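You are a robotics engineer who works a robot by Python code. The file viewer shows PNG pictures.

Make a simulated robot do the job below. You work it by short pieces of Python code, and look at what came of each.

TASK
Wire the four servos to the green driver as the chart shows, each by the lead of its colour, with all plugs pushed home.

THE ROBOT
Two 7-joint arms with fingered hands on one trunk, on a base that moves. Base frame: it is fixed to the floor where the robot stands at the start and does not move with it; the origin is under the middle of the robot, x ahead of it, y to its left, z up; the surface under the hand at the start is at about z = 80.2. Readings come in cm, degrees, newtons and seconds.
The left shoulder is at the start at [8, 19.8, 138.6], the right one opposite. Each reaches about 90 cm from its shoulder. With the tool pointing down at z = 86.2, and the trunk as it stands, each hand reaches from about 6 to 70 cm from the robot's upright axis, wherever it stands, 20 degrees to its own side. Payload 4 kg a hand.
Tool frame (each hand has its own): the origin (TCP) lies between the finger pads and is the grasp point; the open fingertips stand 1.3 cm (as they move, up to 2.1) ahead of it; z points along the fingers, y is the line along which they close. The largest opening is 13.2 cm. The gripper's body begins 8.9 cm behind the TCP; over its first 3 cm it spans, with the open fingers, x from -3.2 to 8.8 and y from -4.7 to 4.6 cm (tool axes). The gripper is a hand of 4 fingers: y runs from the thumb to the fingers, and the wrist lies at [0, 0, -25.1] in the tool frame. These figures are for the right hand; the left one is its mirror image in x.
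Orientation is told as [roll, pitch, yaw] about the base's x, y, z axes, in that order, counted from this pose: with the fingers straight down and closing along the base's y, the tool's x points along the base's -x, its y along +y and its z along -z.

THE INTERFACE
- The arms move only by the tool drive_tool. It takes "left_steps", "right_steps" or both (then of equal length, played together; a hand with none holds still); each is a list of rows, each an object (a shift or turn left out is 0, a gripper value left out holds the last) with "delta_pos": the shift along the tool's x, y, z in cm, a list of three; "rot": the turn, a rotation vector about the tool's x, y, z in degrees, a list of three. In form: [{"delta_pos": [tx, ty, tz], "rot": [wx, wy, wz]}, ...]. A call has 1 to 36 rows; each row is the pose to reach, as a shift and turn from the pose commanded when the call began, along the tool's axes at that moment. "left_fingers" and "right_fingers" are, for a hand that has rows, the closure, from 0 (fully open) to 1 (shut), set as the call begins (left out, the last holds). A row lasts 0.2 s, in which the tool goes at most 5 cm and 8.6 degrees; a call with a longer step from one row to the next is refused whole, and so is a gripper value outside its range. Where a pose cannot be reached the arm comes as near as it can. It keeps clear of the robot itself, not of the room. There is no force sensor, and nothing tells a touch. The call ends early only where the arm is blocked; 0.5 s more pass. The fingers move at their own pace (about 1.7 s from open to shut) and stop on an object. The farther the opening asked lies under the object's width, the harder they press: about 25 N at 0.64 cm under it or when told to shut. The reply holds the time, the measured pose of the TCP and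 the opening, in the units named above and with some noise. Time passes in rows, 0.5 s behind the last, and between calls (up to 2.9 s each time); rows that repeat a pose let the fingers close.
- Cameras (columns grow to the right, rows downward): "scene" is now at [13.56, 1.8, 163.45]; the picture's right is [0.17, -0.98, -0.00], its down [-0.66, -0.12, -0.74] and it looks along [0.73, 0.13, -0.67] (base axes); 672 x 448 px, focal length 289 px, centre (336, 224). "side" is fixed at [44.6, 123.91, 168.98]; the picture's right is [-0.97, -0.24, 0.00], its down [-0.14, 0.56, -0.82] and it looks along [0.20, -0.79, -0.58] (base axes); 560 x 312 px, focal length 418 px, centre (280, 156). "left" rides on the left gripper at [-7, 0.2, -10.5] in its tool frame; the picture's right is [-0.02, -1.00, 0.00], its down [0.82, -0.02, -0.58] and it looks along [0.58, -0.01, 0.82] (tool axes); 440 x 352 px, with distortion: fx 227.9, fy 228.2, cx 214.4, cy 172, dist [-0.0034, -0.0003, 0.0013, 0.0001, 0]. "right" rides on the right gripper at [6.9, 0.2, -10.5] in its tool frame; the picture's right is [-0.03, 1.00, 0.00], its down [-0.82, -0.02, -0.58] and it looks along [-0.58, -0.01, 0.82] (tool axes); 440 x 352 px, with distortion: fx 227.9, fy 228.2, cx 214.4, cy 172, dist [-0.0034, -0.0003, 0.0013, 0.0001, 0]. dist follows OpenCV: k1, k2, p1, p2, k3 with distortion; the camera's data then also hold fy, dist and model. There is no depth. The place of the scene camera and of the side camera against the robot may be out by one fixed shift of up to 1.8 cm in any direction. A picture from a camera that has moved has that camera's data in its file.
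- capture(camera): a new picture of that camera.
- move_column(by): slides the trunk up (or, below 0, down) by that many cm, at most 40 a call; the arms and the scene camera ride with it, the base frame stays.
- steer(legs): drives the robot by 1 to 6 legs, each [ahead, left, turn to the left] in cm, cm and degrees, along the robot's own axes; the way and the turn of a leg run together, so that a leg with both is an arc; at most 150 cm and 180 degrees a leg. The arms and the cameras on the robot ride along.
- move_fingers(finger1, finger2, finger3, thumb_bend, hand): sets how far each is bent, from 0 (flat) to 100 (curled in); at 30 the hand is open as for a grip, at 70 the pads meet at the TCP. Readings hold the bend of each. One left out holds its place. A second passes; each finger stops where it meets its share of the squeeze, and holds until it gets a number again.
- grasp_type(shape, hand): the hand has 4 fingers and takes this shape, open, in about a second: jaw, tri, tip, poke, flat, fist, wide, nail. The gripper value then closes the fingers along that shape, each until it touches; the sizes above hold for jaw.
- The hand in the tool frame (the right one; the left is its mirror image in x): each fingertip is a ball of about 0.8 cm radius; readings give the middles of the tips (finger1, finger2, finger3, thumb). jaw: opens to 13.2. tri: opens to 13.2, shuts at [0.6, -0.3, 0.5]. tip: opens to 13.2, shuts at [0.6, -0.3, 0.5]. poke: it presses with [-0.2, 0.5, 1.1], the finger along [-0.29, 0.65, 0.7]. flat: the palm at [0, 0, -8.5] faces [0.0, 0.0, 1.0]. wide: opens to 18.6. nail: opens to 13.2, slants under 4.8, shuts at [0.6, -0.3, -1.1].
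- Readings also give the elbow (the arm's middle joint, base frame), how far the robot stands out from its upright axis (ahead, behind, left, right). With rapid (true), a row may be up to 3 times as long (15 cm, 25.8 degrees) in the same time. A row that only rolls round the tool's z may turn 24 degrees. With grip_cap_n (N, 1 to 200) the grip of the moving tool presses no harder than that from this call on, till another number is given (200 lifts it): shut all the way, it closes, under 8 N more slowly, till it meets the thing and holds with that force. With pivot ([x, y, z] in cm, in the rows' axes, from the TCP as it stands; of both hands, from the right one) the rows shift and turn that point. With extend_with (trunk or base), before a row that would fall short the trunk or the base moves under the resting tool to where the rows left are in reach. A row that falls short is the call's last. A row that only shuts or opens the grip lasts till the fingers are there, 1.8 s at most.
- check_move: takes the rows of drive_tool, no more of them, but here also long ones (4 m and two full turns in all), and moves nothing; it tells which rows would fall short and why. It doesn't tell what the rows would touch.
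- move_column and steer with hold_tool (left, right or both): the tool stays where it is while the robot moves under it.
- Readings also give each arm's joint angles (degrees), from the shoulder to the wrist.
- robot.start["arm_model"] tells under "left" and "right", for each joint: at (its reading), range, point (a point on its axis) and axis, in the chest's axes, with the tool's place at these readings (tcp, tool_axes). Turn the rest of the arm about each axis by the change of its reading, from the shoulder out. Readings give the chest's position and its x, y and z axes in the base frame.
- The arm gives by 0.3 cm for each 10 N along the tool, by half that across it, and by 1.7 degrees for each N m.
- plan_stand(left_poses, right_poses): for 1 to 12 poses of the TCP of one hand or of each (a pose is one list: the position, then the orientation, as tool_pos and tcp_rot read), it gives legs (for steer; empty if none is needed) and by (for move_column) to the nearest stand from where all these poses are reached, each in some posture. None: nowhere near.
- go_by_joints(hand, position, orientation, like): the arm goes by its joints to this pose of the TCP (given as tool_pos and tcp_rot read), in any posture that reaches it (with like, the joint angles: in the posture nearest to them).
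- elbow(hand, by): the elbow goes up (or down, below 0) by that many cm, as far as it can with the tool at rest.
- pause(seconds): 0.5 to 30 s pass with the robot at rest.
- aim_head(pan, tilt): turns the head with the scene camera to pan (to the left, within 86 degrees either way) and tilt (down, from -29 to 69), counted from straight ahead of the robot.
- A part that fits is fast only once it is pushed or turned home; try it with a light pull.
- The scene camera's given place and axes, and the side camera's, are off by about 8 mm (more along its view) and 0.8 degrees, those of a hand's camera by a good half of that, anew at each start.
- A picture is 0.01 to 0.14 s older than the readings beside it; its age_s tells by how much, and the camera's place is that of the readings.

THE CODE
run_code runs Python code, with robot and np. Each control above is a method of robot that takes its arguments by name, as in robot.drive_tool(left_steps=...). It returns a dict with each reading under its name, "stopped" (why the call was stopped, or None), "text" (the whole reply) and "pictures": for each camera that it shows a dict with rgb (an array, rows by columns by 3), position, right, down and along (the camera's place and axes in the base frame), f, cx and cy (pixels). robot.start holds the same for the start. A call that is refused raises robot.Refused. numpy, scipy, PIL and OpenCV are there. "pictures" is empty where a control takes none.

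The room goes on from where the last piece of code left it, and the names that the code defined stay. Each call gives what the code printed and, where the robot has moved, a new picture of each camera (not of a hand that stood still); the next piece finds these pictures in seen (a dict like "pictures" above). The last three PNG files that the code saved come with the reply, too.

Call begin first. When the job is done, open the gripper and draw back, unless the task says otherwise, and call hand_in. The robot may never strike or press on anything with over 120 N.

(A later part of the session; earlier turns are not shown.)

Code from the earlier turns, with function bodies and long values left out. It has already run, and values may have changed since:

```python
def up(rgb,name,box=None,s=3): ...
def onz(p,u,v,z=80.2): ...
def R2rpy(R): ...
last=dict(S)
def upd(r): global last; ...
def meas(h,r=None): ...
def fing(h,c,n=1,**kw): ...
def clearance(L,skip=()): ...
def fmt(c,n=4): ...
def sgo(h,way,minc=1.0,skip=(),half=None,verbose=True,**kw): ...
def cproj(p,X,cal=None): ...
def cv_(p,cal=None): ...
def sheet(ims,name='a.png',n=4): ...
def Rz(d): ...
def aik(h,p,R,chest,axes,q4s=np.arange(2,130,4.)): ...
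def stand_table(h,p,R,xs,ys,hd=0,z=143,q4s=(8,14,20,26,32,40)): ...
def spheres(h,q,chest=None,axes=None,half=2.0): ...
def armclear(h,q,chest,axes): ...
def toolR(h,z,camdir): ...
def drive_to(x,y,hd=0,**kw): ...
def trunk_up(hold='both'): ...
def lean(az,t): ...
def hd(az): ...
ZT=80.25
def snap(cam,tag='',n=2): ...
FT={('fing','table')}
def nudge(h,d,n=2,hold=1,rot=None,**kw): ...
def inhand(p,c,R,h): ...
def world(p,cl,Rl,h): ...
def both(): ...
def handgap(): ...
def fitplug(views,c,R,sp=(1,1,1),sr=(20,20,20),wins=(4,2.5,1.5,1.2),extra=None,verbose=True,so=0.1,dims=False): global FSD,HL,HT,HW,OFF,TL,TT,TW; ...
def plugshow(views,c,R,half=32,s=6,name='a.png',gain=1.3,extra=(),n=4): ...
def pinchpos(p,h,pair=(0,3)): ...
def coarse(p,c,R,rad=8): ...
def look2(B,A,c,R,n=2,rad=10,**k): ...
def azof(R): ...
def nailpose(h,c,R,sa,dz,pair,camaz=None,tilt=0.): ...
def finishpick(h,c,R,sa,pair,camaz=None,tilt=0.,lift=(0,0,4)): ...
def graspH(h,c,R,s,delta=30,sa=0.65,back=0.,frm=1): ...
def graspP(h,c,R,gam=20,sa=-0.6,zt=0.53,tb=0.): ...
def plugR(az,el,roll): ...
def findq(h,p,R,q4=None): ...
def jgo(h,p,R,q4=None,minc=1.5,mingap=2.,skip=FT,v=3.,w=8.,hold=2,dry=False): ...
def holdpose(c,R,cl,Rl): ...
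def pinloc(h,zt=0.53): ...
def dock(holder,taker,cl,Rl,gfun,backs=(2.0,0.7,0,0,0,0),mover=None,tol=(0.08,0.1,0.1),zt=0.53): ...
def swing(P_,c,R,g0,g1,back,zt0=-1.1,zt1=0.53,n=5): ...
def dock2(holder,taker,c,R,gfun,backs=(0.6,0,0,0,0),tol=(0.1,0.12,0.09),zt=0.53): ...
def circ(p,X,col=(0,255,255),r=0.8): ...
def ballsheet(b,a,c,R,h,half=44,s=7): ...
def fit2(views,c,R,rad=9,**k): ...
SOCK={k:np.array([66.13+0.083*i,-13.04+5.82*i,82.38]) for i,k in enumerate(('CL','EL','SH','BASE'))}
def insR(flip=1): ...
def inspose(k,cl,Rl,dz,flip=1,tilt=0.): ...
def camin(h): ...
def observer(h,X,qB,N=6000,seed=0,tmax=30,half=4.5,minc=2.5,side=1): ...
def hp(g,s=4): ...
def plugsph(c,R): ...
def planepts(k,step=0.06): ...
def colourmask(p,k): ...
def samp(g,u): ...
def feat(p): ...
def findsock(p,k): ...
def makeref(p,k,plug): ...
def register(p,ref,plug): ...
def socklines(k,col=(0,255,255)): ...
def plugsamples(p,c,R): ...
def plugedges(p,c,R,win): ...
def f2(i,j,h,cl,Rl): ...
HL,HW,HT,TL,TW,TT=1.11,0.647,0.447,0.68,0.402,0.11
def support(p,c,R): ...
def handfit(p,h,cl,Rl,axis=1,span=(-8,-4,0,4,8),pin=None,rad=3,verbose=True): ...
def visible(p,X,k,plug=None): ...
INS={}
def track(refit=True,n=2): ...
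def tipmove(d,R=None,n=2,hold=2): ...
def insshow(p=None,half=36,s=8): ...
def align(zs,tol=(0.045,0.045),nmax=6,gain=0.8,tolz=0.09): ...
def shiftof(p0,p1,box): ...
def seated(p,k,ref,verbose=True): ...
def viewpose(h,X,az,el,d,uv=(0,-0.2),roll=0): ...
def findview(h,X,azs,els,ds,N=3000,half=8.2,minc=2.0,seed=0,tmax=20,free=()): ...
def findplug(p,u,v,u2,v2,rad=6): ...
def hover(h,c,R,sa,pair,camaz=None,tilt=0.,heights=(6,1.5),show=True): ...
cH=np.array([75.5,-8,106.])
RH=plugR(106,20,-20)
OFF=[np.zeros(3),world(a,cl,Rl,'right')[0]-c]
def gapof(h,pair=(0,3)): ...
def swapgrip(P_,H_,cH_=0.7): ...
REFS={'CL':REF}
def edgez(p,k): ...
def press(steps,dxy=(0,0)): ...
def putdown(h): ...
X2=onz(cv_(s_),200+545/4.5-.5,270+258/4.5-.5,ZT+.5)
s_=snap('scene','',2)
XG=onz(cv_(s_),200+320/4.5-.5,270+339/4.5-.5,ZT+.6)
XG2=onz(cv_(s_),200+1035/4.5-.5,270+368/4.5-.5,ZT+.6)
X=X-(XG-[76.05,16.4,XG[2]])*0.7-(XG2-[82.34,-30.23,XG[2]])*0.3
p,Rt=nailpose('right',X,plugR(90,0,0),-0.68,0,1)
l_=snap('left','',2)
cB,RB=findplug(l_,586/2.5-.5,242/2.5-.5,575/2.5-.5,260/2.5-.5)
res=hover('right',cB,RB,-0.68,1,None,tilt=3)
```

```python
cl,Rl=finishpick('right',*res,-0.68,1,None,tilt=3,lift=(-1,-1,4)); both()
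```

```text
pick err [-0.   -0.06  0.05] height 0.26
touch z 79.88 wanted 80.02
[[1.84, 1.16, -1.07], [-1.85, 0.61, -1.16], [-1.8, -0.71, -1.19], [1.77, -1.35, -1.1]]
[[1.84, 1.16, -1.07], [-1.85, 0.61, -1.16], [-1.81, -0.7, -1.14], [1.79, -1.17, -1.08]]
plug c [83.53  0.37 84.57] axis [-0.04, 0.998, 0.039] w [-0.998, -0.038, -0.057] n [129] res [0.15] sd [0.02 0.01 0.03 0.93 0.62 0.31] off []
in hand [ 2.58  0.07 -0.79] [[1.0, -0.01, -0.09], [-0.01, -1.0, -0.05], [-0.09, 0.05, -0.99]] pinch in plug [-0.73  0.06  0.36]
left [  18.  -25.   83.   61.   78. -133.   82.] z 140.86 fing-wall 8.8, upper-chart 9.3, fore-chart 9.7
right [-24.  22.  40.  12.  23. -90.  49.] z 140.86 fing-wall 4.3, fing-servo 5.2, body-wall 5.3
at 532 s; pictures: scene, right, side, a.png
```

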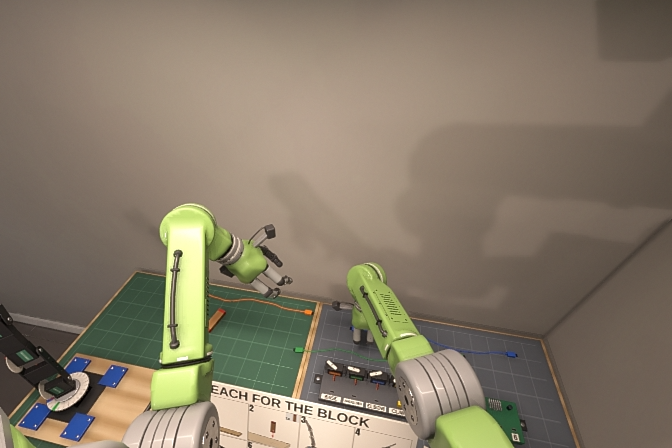

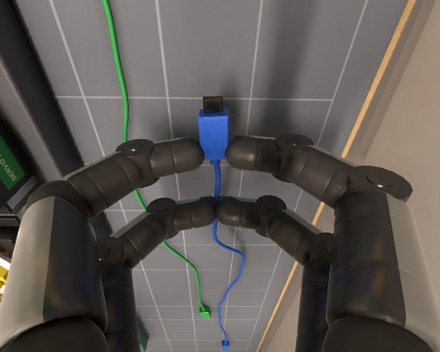

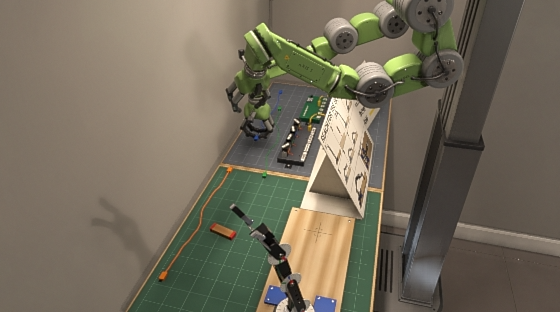

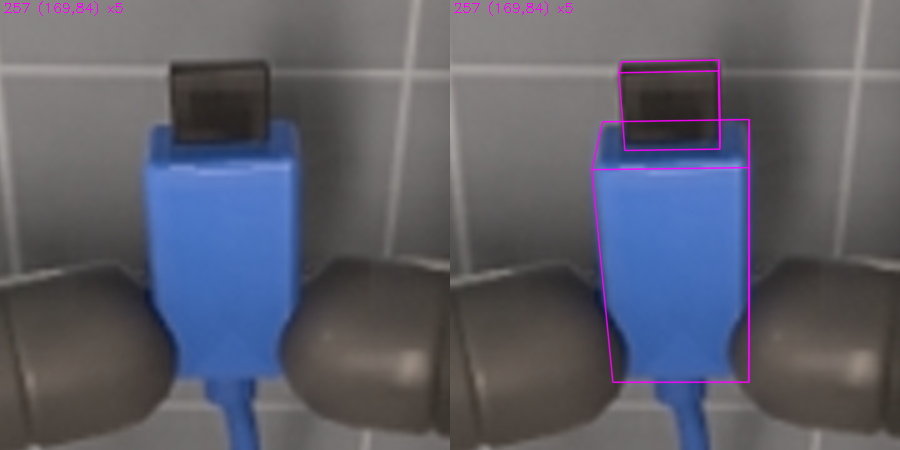

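```python
def present(cl,Rl):
    r=jgo('right',*holdpose(cH-RH[:,0]*5,RH,cl,Rl),v=2,w=7)
    if r is None: return None
    fing('left',0.82)
    if jgo('left',*graspH('left',cH,RH,-1,back=1.5)) is None: return None
    trunk_up()
    a=snap('right','',2); b=snap('left','',2)
    c,R=world(a,cl,Rl,'right'); c,R=fit2([a,b],c,R,sp=(.2,.2,.2),sr=(6,12,6)); cl,Rl=inhand(a,c,R,'right'); print(cl,Rl.round(2).tolist()); plugshow([a,b],c,R,half=40,s=4,name='b.png'); print(handgap()[:1])
    return cl,Rl
p,Rt=meas('right'); sgo('right',[(p+[-3,-2,14],Rt)],skip=FT,v=1.5)
drive_to(28.1,-10); both()
out=present(cl,Rl)
```

```text
right [80.39 -4.13 97.84] [  0.4  -3.  -88.3] q [ -23.   -1.   77.   19.   37. -119.   61.] pred [ -23.    0.   80.   14.   36. -116.   60.] z 140.97 | fing-wall 7.5, body-wall 8.5, neck-wall 8.6
base [27.68, -9.88, 0.3] None
left [  18.  -25.   83.   61.   78. -133.   82.] z 140.95 fing-wall 9.2, upper-chart 9.6, fore-chart 10.0
right [ -23.   -1.   77.   19.   37. -119.   61.] z 140.95 fing-wall 7.7, body-wall 8.7, neck-wall 8.8
right [ 77.37 -14.34 102.93] err 0.4 q [ -12.  -36.   94.   48.   50. -109.   38.] plan [ -12.  -33.   89.   51.   51. -111.   39.] z 140.6 fing-wall 11.1, body-wall 13.4 | path fing-wall 8.2 gap 11.7
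left [ 73.37  -5.   106.7 ] err 0.1 q [   8.  -11.   88.    9.  114. -142.  123.] plan [   8.  -11.   83.   18.  118. -145.  128.] z 140.6 upper-chart 7.2, fore-chart 7.6 | path upper-chart 6.0 gap 4.1
plug c [ 76.75 -12.23 104.39] axis [-0.258, 0.926, 0.275] w [-0.942, -0.178, -0.285] n [143, 90] res [0.2, 0.11] sd [0.02 0.01 0.03 0.45 0.28 0.32] off [[-0.12, 0.08, 0.05]]
[ 2.64  0.09 -0.92] [[1.0, -0.02, -0.03], [-0.02, -1.0, -0.01], [-0.02, 0.01, -1.0]]
[(4.159174954903617, 'fing', 'cam')]
at 546 s; pictures: scene, right, left, side, b.png
```

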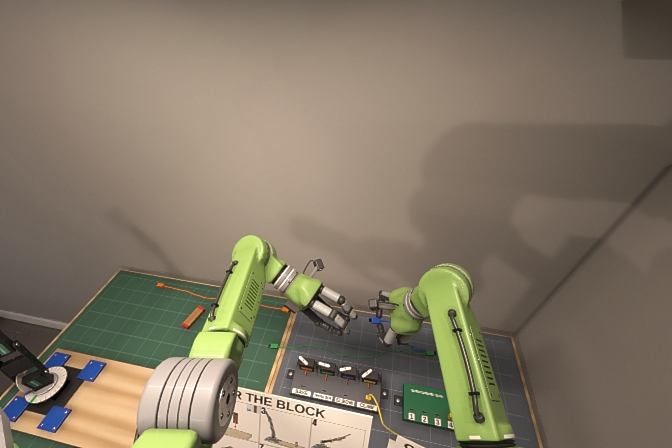

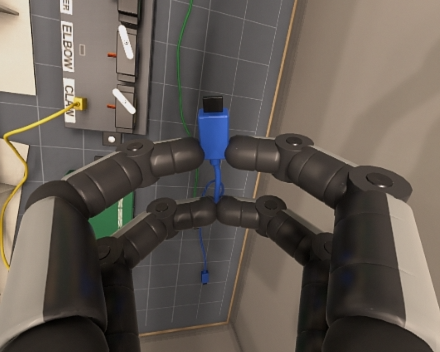

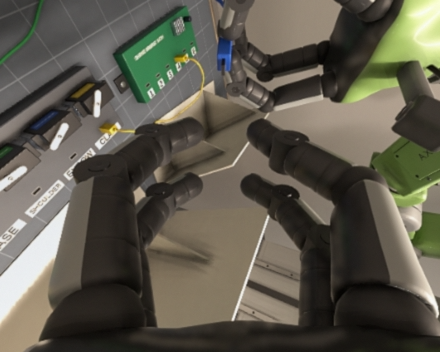

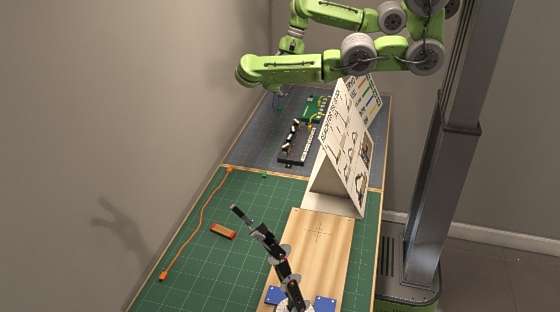

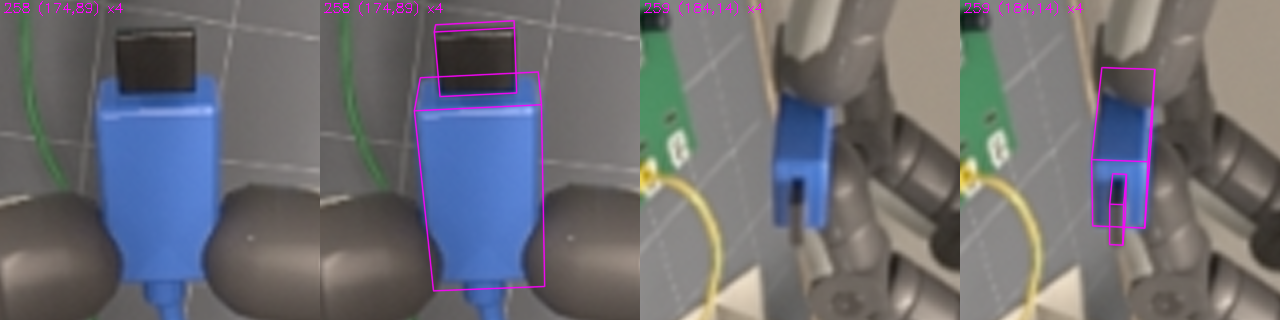

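```python
cl,Rl=out
def dockH(cl,Rl):
    global OFF
    b,a,c,R=dock('right','left',cl,Rl,lambda c,R,back:graspH('left',c,R,-1,back=back),backs=(3,1.2,0.5,0,0,0),mover='right',tol=(0.1,0.25,0.12))
    OFF=[np.zeros(3),world(a,cl,Rl,'right')[0]-c]
    ballsheet(b,a,c,R,'left',half=44,s=5); print(handgap()[:2]); return b,a,c,R
b,a,c,R=dockH(cl,Rl)
```

```text
back 3 pinch [ 3.57 -0.02  0.05] vis-kin [-0.03  0.07  0.09]
 back 1.2 pinch [ 1.78 -0.06 -0.04] vis-kin [-0.05  0.07  0.07]
 back 0.5 pinch [ 1.19  0.02 -0.05] vis-kin [-0.04  0.08  0.08]
 back 0 pinch [0.67 0.05 0.06] vis-kin [0.   0.06 0.1 ]
[(0.22745704125566546, 'fing', 'fing'), (3.1295258285052565, 'fing', 'cam')]
at 551 s; pictures: scene, right, side, a.png
```

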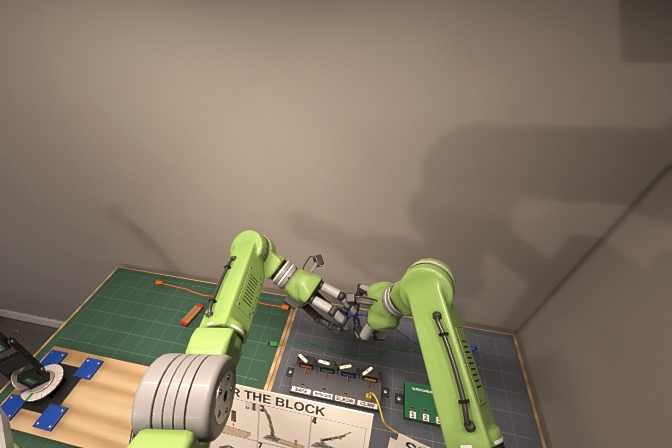

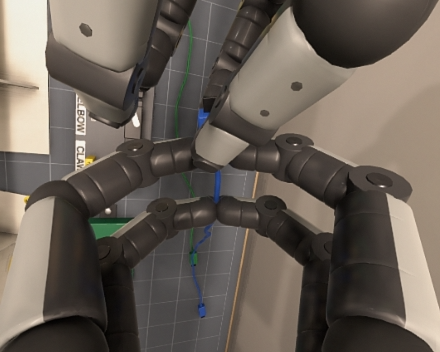

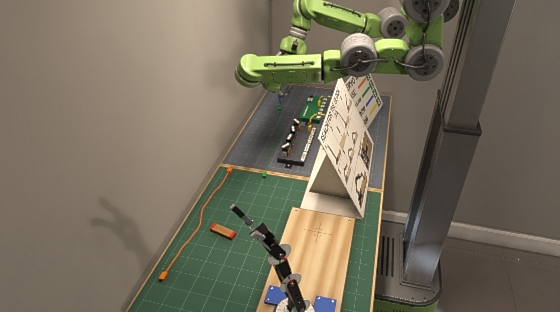

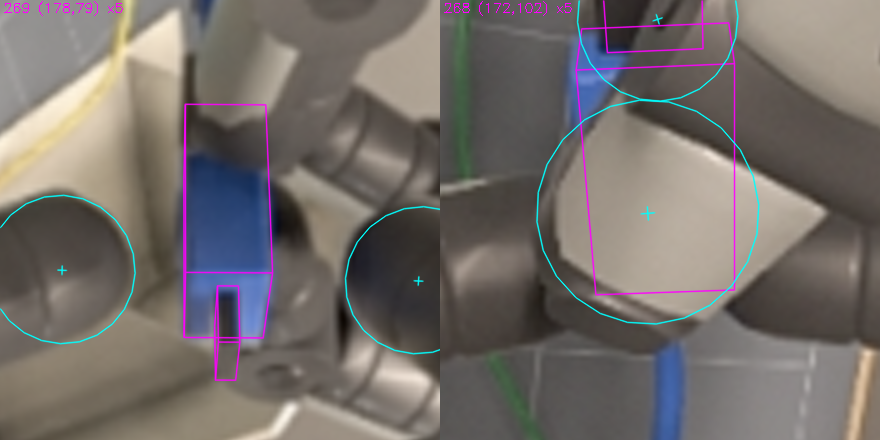

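```python
def giveH(c,R):
    fing('left',0.96,grip_cap_n=200); upd(robot.pause(seconds=0.5)); print(last['left_fingertips'])
    if gapof('left')<1.85: print('LEFT EMPTY?'); return None
    fing('right',0.72); upd(robot.pause(seconds=0.5))
    b=snap('left','',2); c,R=fitplug([b],coarse(b,c,R,5),R,sp=(.08,.08,.1),sr=(2,3,3),wins=(2.5,1.5,1.2),verbose=False)
    print('left holds: pinch',R.T@(pinchpos(b,'left',(0,3))-c),'support',support(b,c,R)); return c,R,inhand(b,c,R,'left')
def swingP(c,R,held):
    p,Rt=meas('right'); sgo('right',[(p-R[:,0]*1.6+R[:,2]*1.0,Rt)],v=1.,verbose=False)
    upd(robot.grasp_type(shape='tip',hand='right')); fing('right',0.72)
    if sgo('right',swing('right',c,R,85,20,1.6,0.53,0.53),v=1.5,w=6) is None: return None
    b=snap('left','',1); c,R=world(b,*held,'left')
    b,a,c,R=look2('right','left',c,R,rad=8); plugshow([b,a],c,R,half=40,s=4,name='b.png'); print(handgap()[:1],OFF[1]); return c,R
o=giveH(c,R)
if o is not None:
    c,R,held=o; o=swingP(c,R,held)
```

```text
[[-1.8, 1.07, 0.53], [1.82, 0.66, 0.28], [1.83, -0.71, 0.31], [-1.77, -1.04, 0.5]]
left holds: pinch [ 0.67  0.1  -0.07] support 5.9274420738220215
right [ 76.38  -8.88 103.94] [103.9  72.5  21.3] q [   6.    4.   51.   12.  136. -131.    8.] pred [   6.    6.   49.   13.  136. -131.    8.] z 140.83 | upper-chart2 6.8, fore-chart2 7.2, neck-wall 8.8
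[(2.1719144162210813, 'fing', 'fing')] [-0.15  0.03  0.18]
at 564 s; pictures: scene, right, left, side, b.png
```

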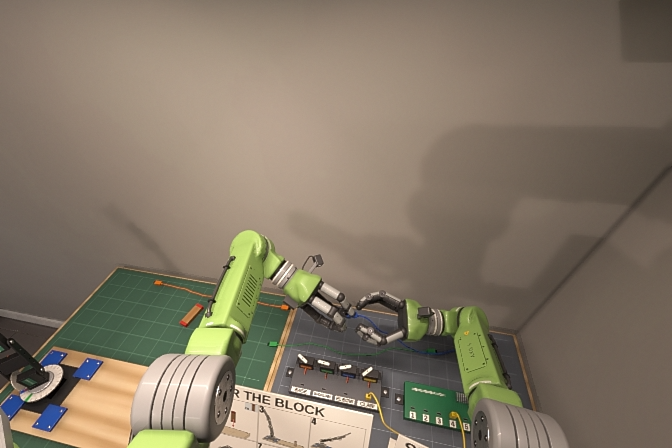

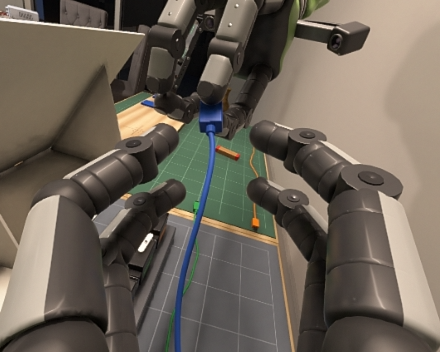

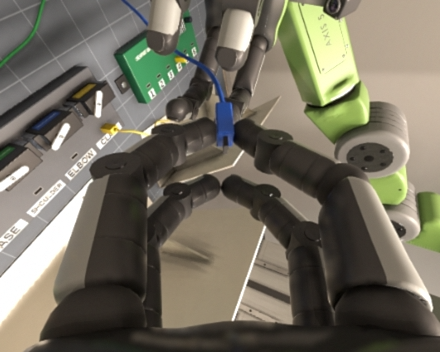

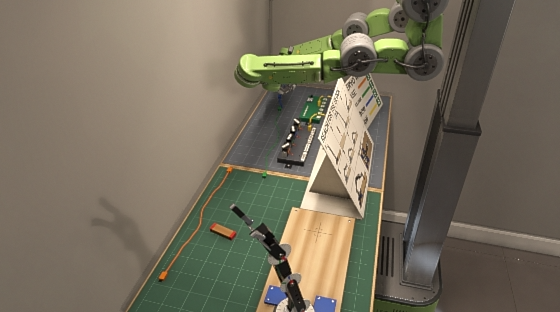

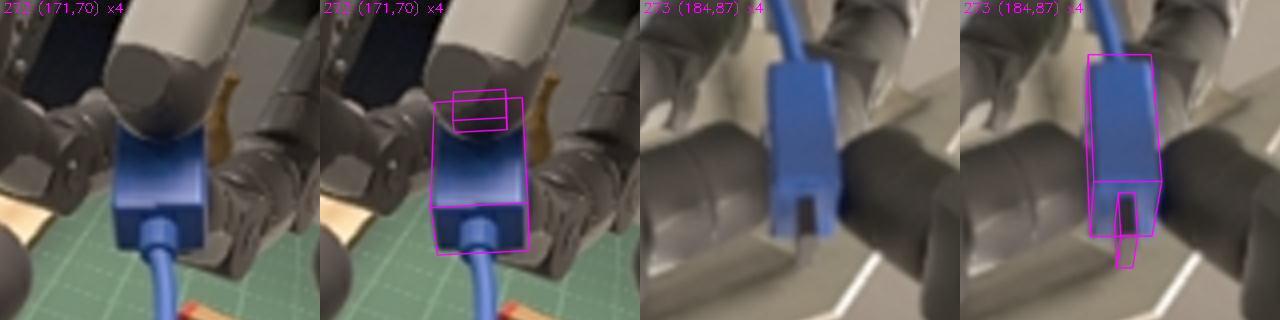

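```python
c,R=o
def dockP(c,R,gam=20,sa=-0.62):
    fing('right',0.82)
    b,a,c,R=dock2('left','right',c,R,lambda c,R,back:graspP('right',c,R,gam,sa-back))
    ballsheet(b,a,c,R,'right',half=44,s=5); return c,R
c,R=dockP(c,R)
```

```text
back 0.6 pinch [-1.33  0.03  0.2 ] held [-2.07 -0.04  1.26] off [-0.05 -0.05  0.15]
 back 0 pinch [-0.53  0.   -0.09] held [-2.11 -0.06  1.19] off [-0.06 -0.    0.16]
 back 0 pinch [-0.66 -0.03 -0.  ] held [-2.14 -0.05  1.13] off [-0.02 -0.09  0.18]
at 568 s; pictures: scene, right, side, a.png
```

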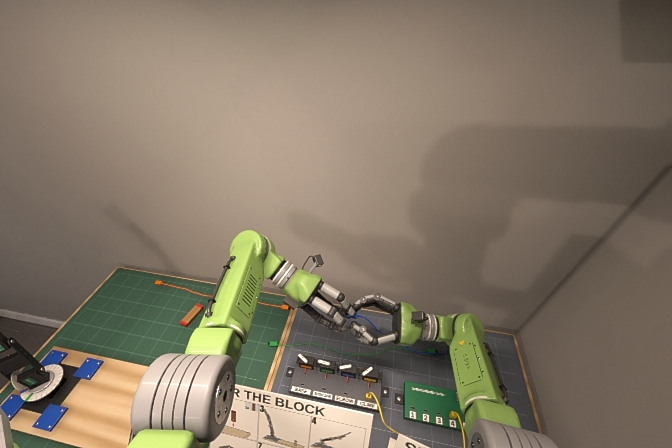

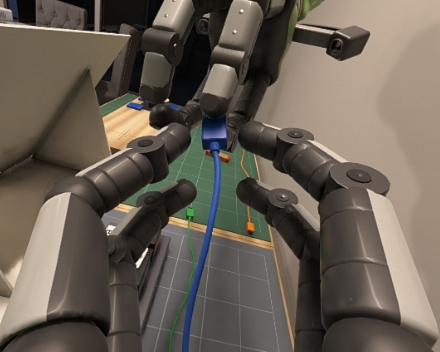

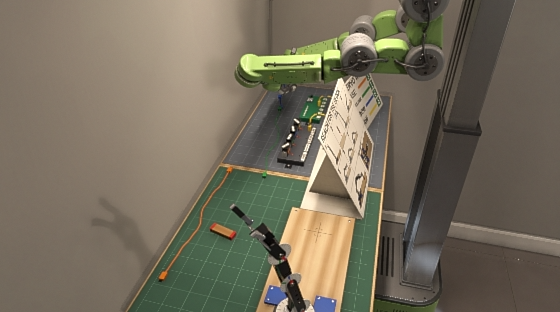

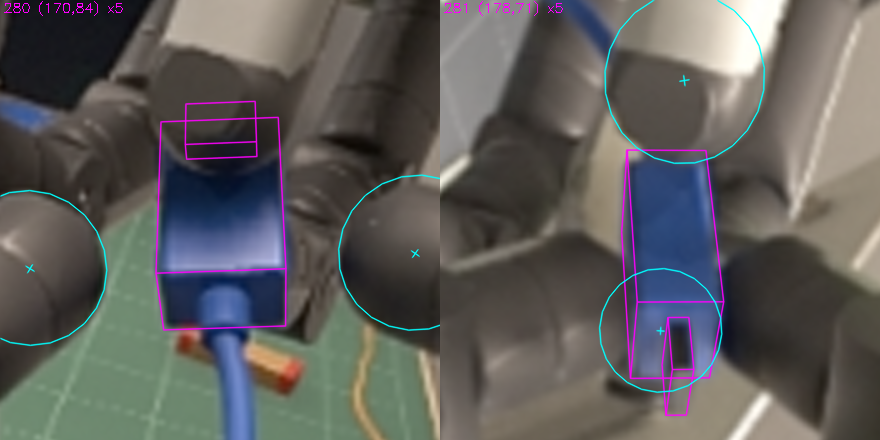

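```python
def takeP(c,R):
    fing('right',0.95,grip_cap_n=200); upd(robot.pause(seconds=0.5)); print(last['right_fingertips'])
    if gapof('right')<2.05: print('RIGHT EMPTY?'); return None
    swapgrip('right','left')
    p,Rt=meas('left'); sgo('left',[(p+R[:,0]*2.5,Rt)],v=1.,verbose=False)
    b,a,c,R=look2('right','left',c,R,rad=7); cl,Rl=inhand(b,c,R,'right'); plugshow([b,a],c,R,half=40,s=4,name='b.png')
    print('two views: gamma %.1f'%np.degrees(np.arctan2(Rl[0,0],Rl[2,0])),cl,'pinch',Rl.T@(pinloc('right')-cl)); handfit(b,'right',cl,Rl)
    p,Rt=meas('left'); sgo('left',[(p+R[:,0]*3,Rt)],v=1.5,verbose=False)
    jgo('left',[80,12,110],toolR('left',lean(130,30),hd(-50)),q4=30)
    return cl,Rl
cl,Rl=takeP(c,R)
pi,Ri=inspose('EL',cl,Rl,-0.9); print(pi,R2rpy(Ri))
stand_table('right',pi,Ri,[20,24,28],[-6,-10,-14,-18],z=141)
jgo('right',[72,-12,98],toolR('right',lean(-20,14),hd(10)),dry=True)
```

```text
[[1.74, 1.32, 0.35], [-1.85, 0.47, 0.2], [-1.84, -0.43, 0.18], [1.79, -1.12, 0.42]]
two views: gamma 19.0 [1.99 0.07 1.01] pinch [-0.51  0.   -0.03]
grip: gamma 18.7 yaw 0.4 roll -1.1 pinch [-0.52  0.01 -0.03] support 7.30
left [ 79.93  11.9  110.08] err 0.1 q [  18.  -25.   84.   59.   77. -132.   81.] plan [  18.  -26.   89.   54.   75. -129.   78.] z 140.73 fing-wall 9.0, upper-chart 9.5 | path fing-wall 8.7 gap 6.0
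[64.66 -7.11 84.87] [ -0.48 -19.01 178.26]
   x: [20, 24, 28]
  -6  1.2/-1.6  1.3/-1.4  1.7/-0.9
 -10  1.8/-0.7  1.8/-0.4  2.2/ 0.2
 -14  2.5/ 0.4  2.5/ 0.7  2.9/ 1.3
 -18  3.5/ 1.9  3.3/ 1.7  3.7/ 2.3
dry right [ -20.  -11.   87.   18.   58. -132.  150.] upper-chart2 5.2, fore-chart2 5.6, fing-servo 7.2, neck-wall 8.9 gap 13.9 z 96..104
at 576 s; pictures: scene, right, left, side, b.png
```

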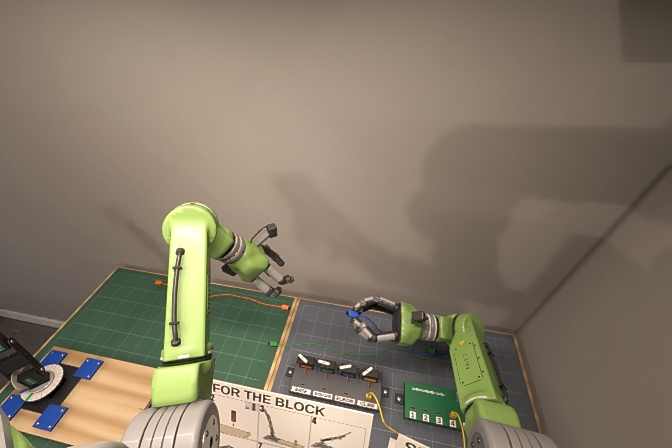

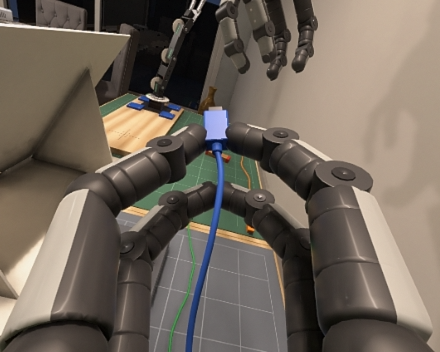

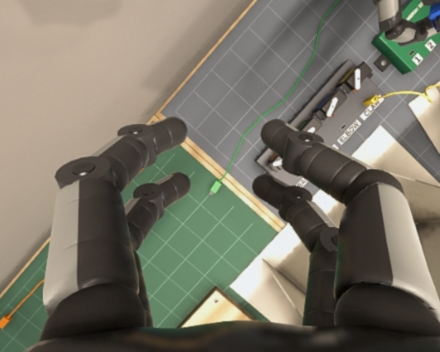

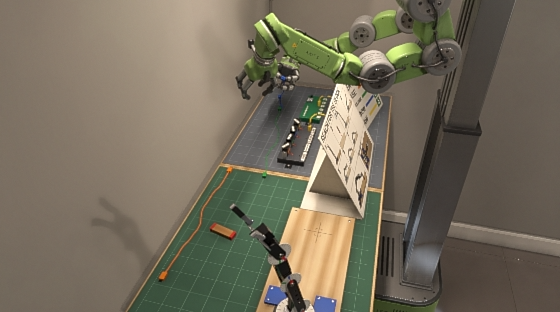

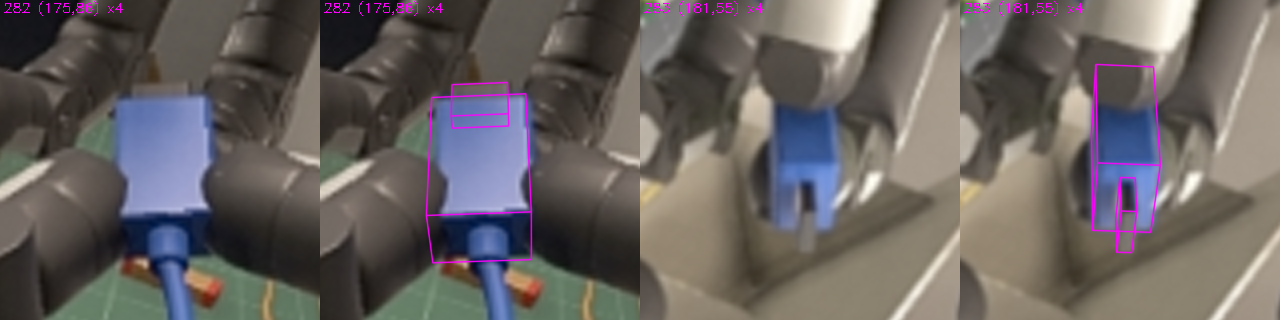

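```python
print(last['stands out'],last['robot x, y, heading'])
for k in ('EL','SH','BASE'):
    pi,Ri=inspose(k,cl,Rl,-0.9)
    for bx,by in ((28,-10),(28,-14),(24,-14),(24,-10)):
        ch=np.array([bx+.4,by,141.]); sol=[q for q in aik('right',pi,Ri,ch,np.eye(3),(8,14,20)) if q[2]>0 and q[5]<0]
        for q in sol[:3:2]:
            L=spheres('right',q,ch,np.eye(3),2); print(k,bx,by,q.round(),fmt(clearance(L,FT),3),'ymin %.1f'%min((s[:,1]-s[:,3]).min() for s in L.values()))
```

```text
[57.6, 27.5, 37.7, 28.0] [27.69, -9.83, 0.3]
EL 28 -10 [ -31.   -8.   73.    8.   46. -109.  156.] fing-servo 0.6, fore-chart 2.2, fing-chart 3.2 ymin -36.7
EL 28 -10 [ -31.   -8.   66.   20.   49. -115.  160.] fing-servo 0.6, fore-chart 1.3, upper-chart 3.1 ymin -36.8
EL 28 -14 [ -36.   -0.   66.    8.   46. -108.  160.] fing-servo 0.6, fore-chart 2.9, fing-chart 3.2 ymin -39.6
EL 28 -14 [ -36.   -1.   59.   20.   49. -114.  164.] fing-servo 0.6, fore-chart 2.2, fing-chart 3.2 ymin -39.7
EL 24 -14 [ -33.   12.   54.    8.   46. -108.  157.] fing-servo 0.6, fore-chart 2.5, fing-chart 3.2 ymin -39.6
EL 24 -14 [ -33.   11.   47.   20.   49. -114.  161.] fing-servo 0.6, fore-chart 1.7, fing-chart 3.2 ymin -39.6
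EL 24 -10 [ -29.    4.   61.    8.   45. -110.  154.] fing-servo 0.6, fore-chart 1.8, fing-chart 3.2 ymin -35.6
EL 24 -10 [ -29.    3.   55.   20.   49. -116.  158.] fing-servo 0.6, fore-chart 0.8, upper-chart 2.6 ymin -35.6
SH 28 -10 [ -37.    4.   62.    8.   46. -107.  161.] fing-servo 0.6, fore-chart 1.8, upper-chart 2.0 ymin -35.6
SH 28 -10 [ -37.    3.   55.   20.   50. -113.  165.] fore-chart 0.4, upper-chart 0.6, fing-servo 0.6 ymin -35.6
SH 28 -14 [ -41.   13.   52.    8.   47. -105.  164.] fing-servo 0.6, fore-chart 2.2, upper-chart 2.4 ymin -39.6
SH 28 -14 [ -41.   12.   45.   20.   50. -112.  168.] fing-servo 0.6, fore-chart 0.9, upper-chart 1.1 ymin -39.6
SH 24 -14 [ -38.   26.   38.    8.   45. -104.  160.] fing-servo 0.6, fore-chart 2.5, upper-chart 2.7 ymin -39.6
SH 24 -14 [ -38.   25.   31.   20.   48. -110.  164.] fing-servo 0.6, fore-chart 1.1, upper-chart 1.2 ymin -39.6
SH 24 -10 [ -35.   16.   49.    8.   46. -107.  158.] fing-servo 0.6, fore-chart 1.9, upper-chart 2.2 ymin -35.6
SH 24 -10 [ -35.   15.   42.   20.   49. -113.  163.] fore-chart 0.5, fing-servo 0.6, upper-chart 0.7 ymin -35.6
BASE 28 -10 [ -43.   18.   47.    8.   46. -104.  165.] fing-servo 0.6, upper-chart 2.3, fore-chart 2.5 ymin -35.6
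BASE 28 -10 [ -43.   17.   40.   20.   49. -110.  169.] fing-servo 0.6, upper-chart 0.7, fore-chart 1.0 ymin -35.6
BASE 28 -14 [ -46.   31.   32.    8.   46. -101.  166.] fing-servo 0.6, upper-chart 3.2, fore-chart 3.4 ymin -39.6
BASE 28 -14 [ -46.   30.   26.   20.   48. -107.  170.] fing-servo 0.6, upper-chart 1.5, fore-chart 1.9 ymin -39.6
BASE 24 -14 [-43.  54.   3.   8.  42. -94. 158.] fing-servo 0.6, fore-chart 4.8, upper-chart 5.1 ymin -39.6
BASE 24 -14 [ -43.   50.    0.   20.   45. -101.  163.] fing-servo 0.6, upper-chart 3.2, fore-chart 3.3 ymin -39.6
BASE 24 -10 [ -40.   32.   31.    8.   45. -102.  161.] fing-servo 0.6, fore-chart 2.9, upper-chart 3.0 ymin -35.6
BASE 24 -10 [ -40.   31.   24.   20.   48. -109.  165.] fing-servo 0.6, upper-chart 1.4, fore-chart 1.5 ymin -35.6
at 576 s; pictures: none, as the robot has not moved
```

```python
for k in ('EL','SH','BASE'):
    pi,Ri=inspose(k,cl,Rl,-0.9); print(k); stand_table('right',pi,Ri,[24,26,28,30],[-14,-17,-20,-23],z=141,q4s=(10,14,18))
```

```text
EL
   x: [24, 26, 28, 30]
 -14  2.3/ 1.8  2.5/ 2.0  2.7/ 2.3  3.1/ 2.6
 -17  3.0/ 2.4  3.1/ 2.6  3.3/ 2.9  3.6/ 3.2
 -20  3.6/ 3.1  3.8/ 3.3  4.0/ 3.5  4.2/ 3.9
 -23  4.4/ 3.9  4.4/ 4.0  4.6/ 4.2  4.8/ 4.4
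SH
   x: [24, 26, 28, 30]
 -14  2.2/ 1.3  2.1/ 1.2  2.0/ 1.2  2.1/ 1.3
 -17  3.0/ 2.1  2.7/ 1.8  2.6/ 1.8  2.6/ 1.9
 -20  4.6/ 3.6  3.6/ 2.8  3.3/ 2.5  3.3/ 2.6
 -23     -         -      4.5/ 3.7  4.2/ 3.5
BASE
   x: [24, 26, 28, 30]
 -14  4.5/ 3.4  3.4/ 2.3  2.9/ 1.8  2.6/ 1.5
 -17     -         -      4.2/ 3.0  3.5/ 2.4
 -20     -         -         -         -    
 -23     -         -         -         -
at 576 s; pictures: none, as the robot has not moved
```

```python
r=jgo('left',[80,23,112],toolR('left',lean(120,30),hd(-60)),q4=30)
r=jgo('right',[74,-10,100],toolR('right',lean(-20,14),hd(10)),v=2.5,w=7)
drive_to(28.0,-21); both(); print(last['stands out'])
b=snap('right','',2); cl2,Rl2=handfit(b,'right',cl,Rl); s_=snap('scene','',1); up(s_['rgb'],'b.png',(220,280,520,448),4.5)
```

```text
left [ 80.37  22.99 111.97] err 0.4 q [  32.   -5.   84.   36.   92. -147.   70.] plan [  32.   -6.   88.   30.   89. -143.   66.] z 140.73 fing-wall 8.4, cam-wall 11.0 | path fing-wall 8.0 gap 17.1
right [ 73.95  -9.91 100.06] err 0.1 q [ -22.   -2.   92.    2.   54. -126.  146.] plan [ -22.   -2.   81.   18.   61. -137.  155.] z 140.77 cam-wall 7.6, neck-wall 9.0 | path upper-chart2 5.3 gap 24.0
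base [28.29, -20.87, -0.0] None
left [  32.   -5.   84.   36.   92. -147.   70.] z 140.85 fing-wall 7.7, cam-wall 10.4, body-wall 10.4
right [ -22.   -2.   92.    1.   54. -126.  147.] z 140.85 cam-wall 7.3, upper-wallR 8.4, neck-wall 8.8
[58.4, 27.5, 49.3, 28.9]
grip: gamma 19.1 yaw -0.3 roll -1.1 pinch [-0.53  0.09 -0.04] support 8.12
at 587 s; pictures: scene, right, left, side, b.png
```

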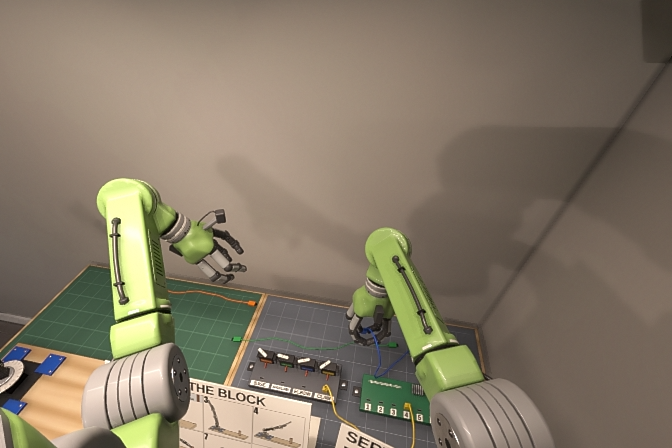

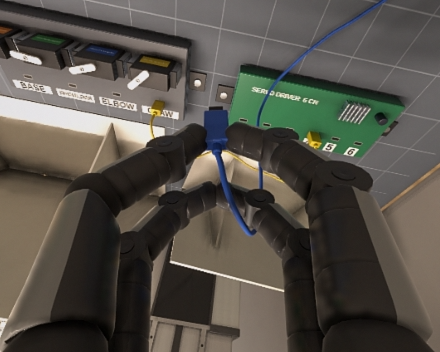

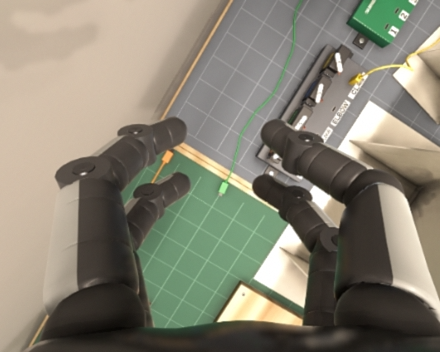

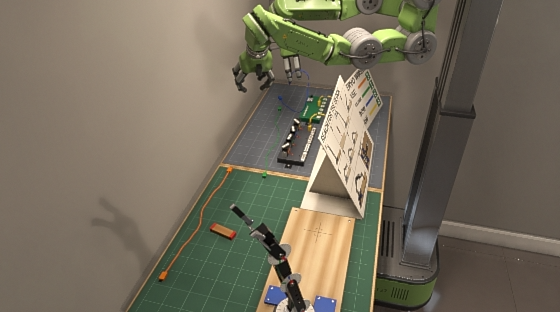

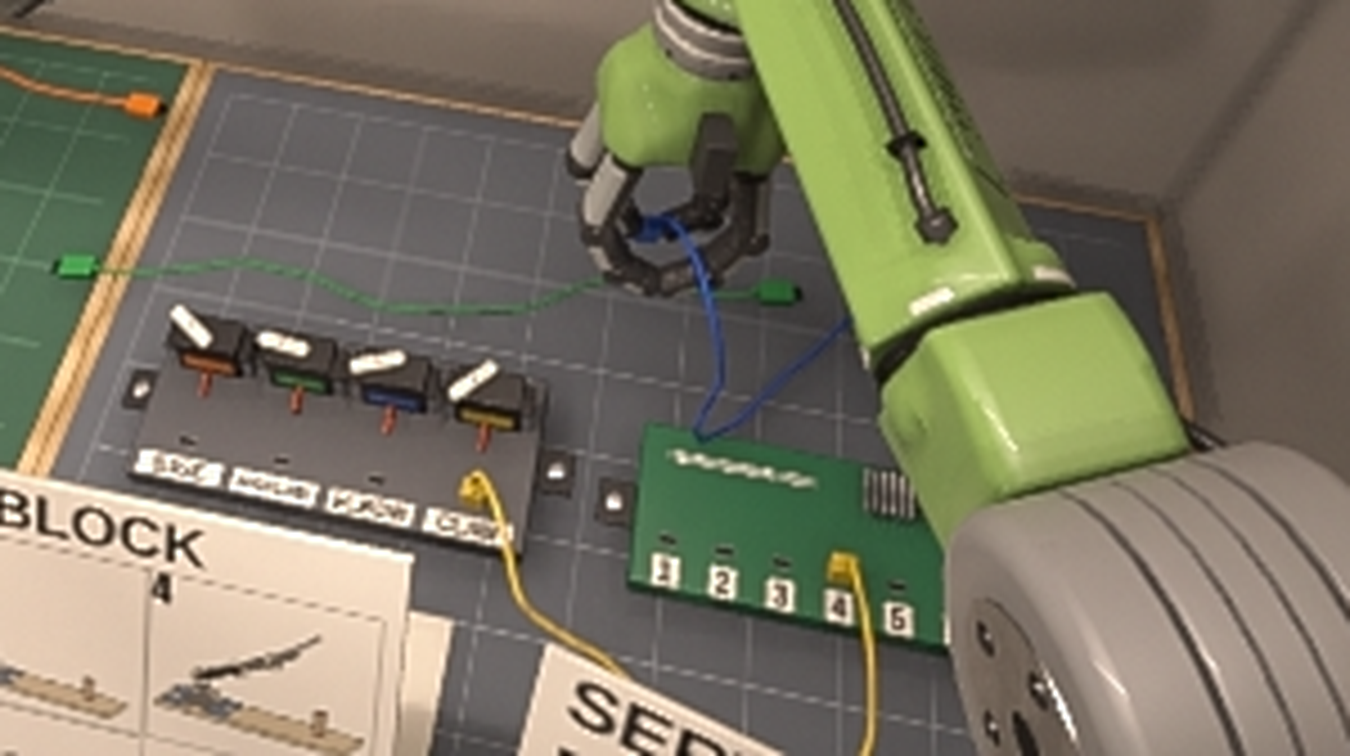

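```python
sgo('right',[inspose('EL',cl,Rl,13),inspose('EL',cl,Rl,6)],skip=FT,v=1.5,hold=2)
b=snap('right','',3); cl,Rl=handfit(b,'right',cl,Rl)
REF=makeref(b,'EL',world(b,cl,Rl,'right')); REFS['EL']=REF
INS.update(h='right',k='EL',cl=cl,Rl=Rl,ref=REF,axis=1); p=track(refit=False); sheet(insshow(half=50,s=5)); up(b['rgb'],'b.png',s=2.5)
s_=snap('scene','',1); up(s_['rgb'],'c.png',(220,280,520,448),4)
```

```text
NOT MOVED: right hand would fall short: row 10, 11, 12, 13, 14, 15 (row 10: joint 4, 7 at its end (1 is at the shoulder); short by 1.5 cm and 2.0 degrees; another posture of the arm reaches the last pose; with extend_with the robot looks for a place from which the rows are in reach)
grip: gamma 19.1 yaw -0.1 roll -1.1 pinch [-0.53  0.08 -0.04] support 8.08
slot offset [0.14 0.2  0.  ] contrast 20.2 ref points 5704
tip [ 10.18 -13.48  14.41] sight [  1.   -13.22] tilt x,y [5.7 8.5] yaw 11.7 reg 1.00 [-0.14 -0.2   0.  ] z 140.85
at 587 s; pictures: scene, side, a.png, b.png, c.png
```

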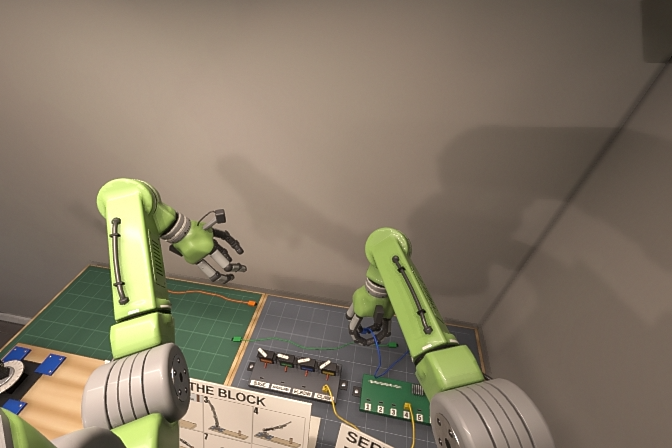

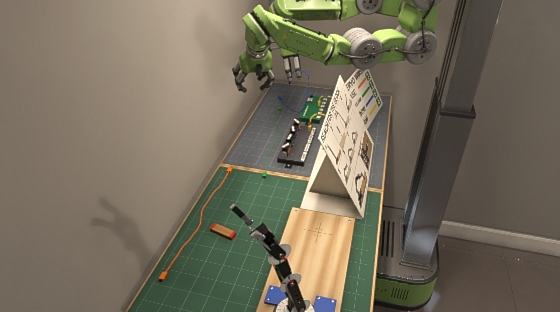

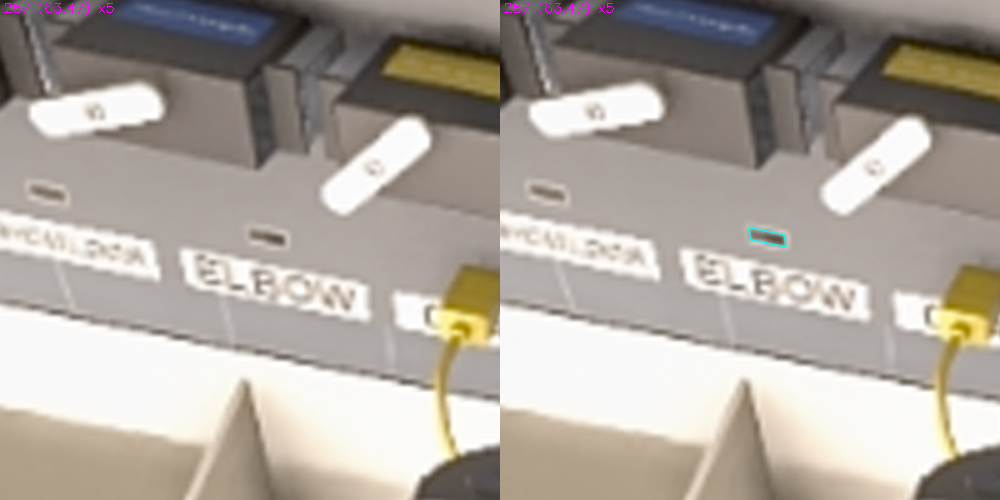

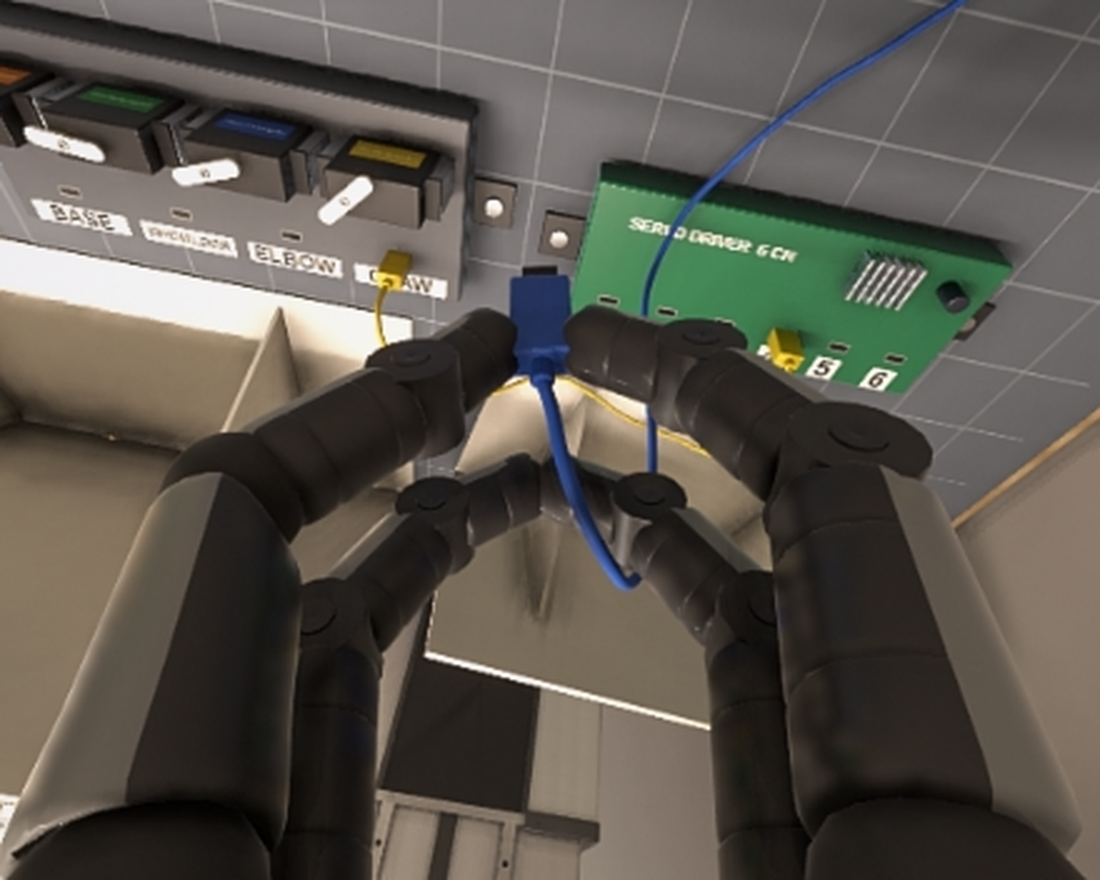

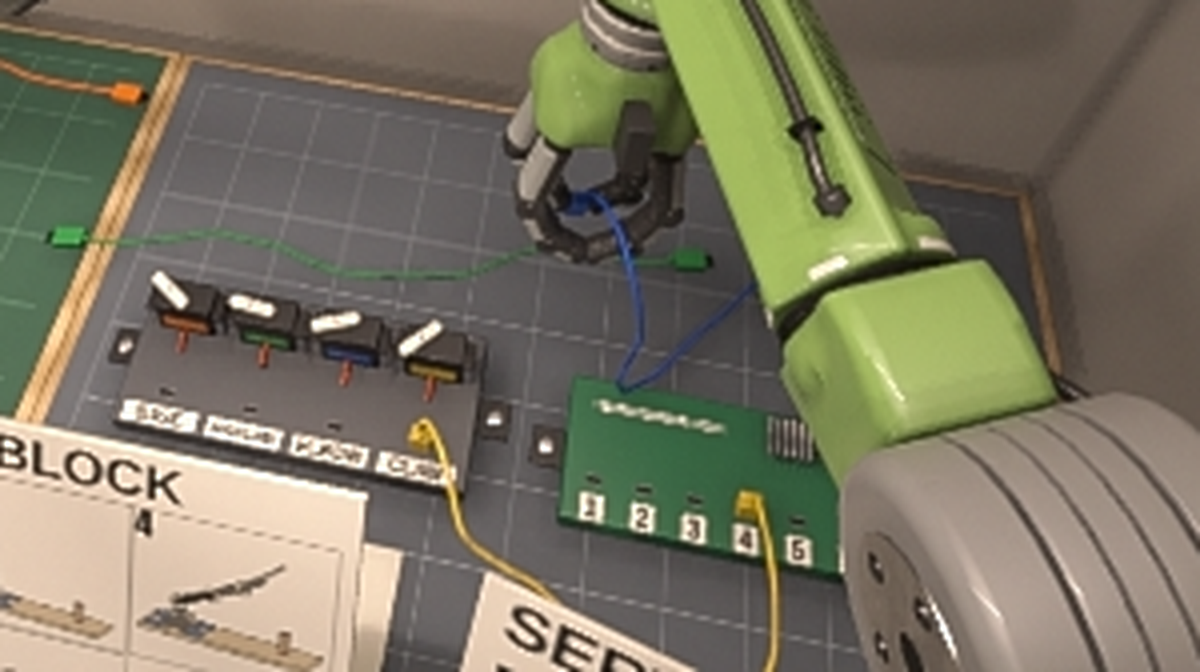

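```python
print([j['range'] for j in robot.start['arm_model']['right']['joints']] if isinstance(robot.start['arm_model']['right'],dict) and 'joints' in robot.start['arm_model']['right'] else robot.start['arm_model']['right'])
for k,stands in (('EL',((28.3,-21),(28.3,-17),(25,-19))),('SH',((28,-21),(28,-17),(24,-19),(24,-16))),('BASE',((28,-16),(24,-14),(24,-11)))):
    for bx,by in stands:
        row=[]
        for dz in (8,4,1,-0.9):
            pi,Ri=inspose(k,cl,Rl,dz); ch=np.array([bx+.4,by,140.9]); sol=[q for q in aik('right',pi,Ri,ch,np.eye(3),(10,)) if q[2]>-3 and q[5]<0]
            row.append('q7 %.0f clr %.1f'%(sol[0][6],armclear('right',sol[0],ch,np.eye(3))) if sol else '-')
        print(k,bx,by,row)
```

```text
{'at': [-1.42, -10.91, 67.01, 61.99, 105.79, 163.9, 17.21], 'range': [[-107.0, 107.0], [-66.0, 124.0], [-26.0, 95.0], [2.0, 147.0], [-164.0, 164.0], [-164.0, 164.0], [-172.0, 172.0]], 'point': [[7.78, -19.75, 10.03], [7.79, -19.75, 0.03], [4.64, -19.83, -16.47], [20.59, -19.43, -22.82], [30.9, -19.18, -21.39], [49.18, -18.72, -11.59], [49.2, -18.72, -18.59]], 'axis': [[0.0015, 0.0, -1.0], [0.0248, -0.9997, 0.0001], [0.0248, -0.9997, 0.0001], [0.0248, -0.9997, 0.0001], [0.8812, 0.0219, 0.4722], [0.8283, 0.2562, -0.4983], [0.0022, 0.0, -1.0]], 'slides': [False, False, False, False, False, False, False], 'tcp': [49.24, -18.72, -36.72], 'tool_axes': [[-1.0, 0.0, -0.0022], [0.0, 1.0, 0.0], [0.0022, 0.0, -1.0]]}
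EL 28.3 -21 ['-', '-', 'q7 169 clr 4.8', 'q7 166 clr 4.1']
EL 28.3 -17 ['-', 'q7 170 clr 5.6', 'q7 166 clr 4.1', 'q7 164 clr 3.3']
EL 25 -19 ['-', 'q7 169 clr 5.7', 'q7 165 clr 4.2', 'q7 162 clr 3.4']
SH 28 -21 ['-', '-', 'q7 170 clr 4.4', 'q7 167 clr 3.7']
SH 28 -17 ['-', '-', 'q7 169 clr 3.5', 'q7 167 clr 2.6']
SH 24 -19 ['-', 'q7 169 clr 5.7', 'q7 165 clr 4.5', 'q7 161 clr 4.0']
SH 24 -16 ['-', 'q7 169 clr 5.1', 'q7 165 clr 3.6', 'q7 162 clr 2.8']
BASE 28 -16 ['-', '-', 'q7 169 clr 4.3', 'q7 166 clr 3.7']
BASE 24 -14 ['-', 'q7 169 clr 5.9', 'q7 164 clr 4.9', 'q7 159 clr 5.0']
BASE 24 -11 ['-', 'q7 169 clr 5.1', 'q7 165 clr 3.8', 'q7 162 clr 3.0']
at 587 s; pictures: none, as the robot has not moved
```

```python
def insposey(k,cl,Rl,dz,yaw=0.,dx=0.):
    R=Rz(yaw)@insR(); c=SOCK[k]+[dx,0,dz]-R[:,0]*(HL+TL); return holdpose(c,R,cl,Rl)
drive_to(24.3,-19); both()
r=sgo('right',[insposey('EL',cl,Rl,12,25,2),insposey('EL',cl,Rl,6,12)],skip=FT,v=1.5,hold=2)
if r is not None:
    b=snap('right','',3); cl,Rl=handfit(b,'right',cl,Rl)
    REF=makeref(b,'EL',world(b,cl,Rl,'right')); REFS['EL']=REF
    INS.update(h='right',k='EL',cl=cl,Rl=Rl,ref=REF,axis=1); p=track(refit=False); sheet(insshow(half=50,s=5)); up(b['rgb'],'b.png',s=2.5)
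    s_=snap('scene','',1); up(s_['rgb'],'c.png',(220,280,520,448),4)
```

```text
base [24.03, -19.04, 0.0] None
left [  32.   -6.   84.   36.   92. -147.   70.] z 140.88 fing-wall 12.4, fing-chart 13.1, upper-chart 13.1
right [ -22.   -2.   92.    2.   54. -126.  147.] z 140.88 fing-chart 10.3, upper-wallR 10.8, fing-chart2 11.2
right [64.98 -7.5  91.73] [   0.3  -19.2 -169.9] q [ -39.   20.   56.    3.   49. -119.  158.] pred [ -39.   21.   54.    5.   50. -120.  159.] z 140.85 | fing-servo 4.2, fing-chart 5.5, body-chart 7.0
grip: gamma 19.1 yaw -0.4 roll -1.9 pinch [-0.53  0.1  -0.04] support 7.87
slot offset [-0.05  0.11  0.  ] contrast 32.4 ref points 4428
tip [ 0.38 -0.26  5.86] sight [-4.27 -1.14] tilt x,y [-0.2  0.1] yaw 12.9 reg 1.00 [ 0.05 -0.11 -0.  ] z 140.85
at 591 s; pictures: scene, right, left, side, a.png, b.png, c.png
```

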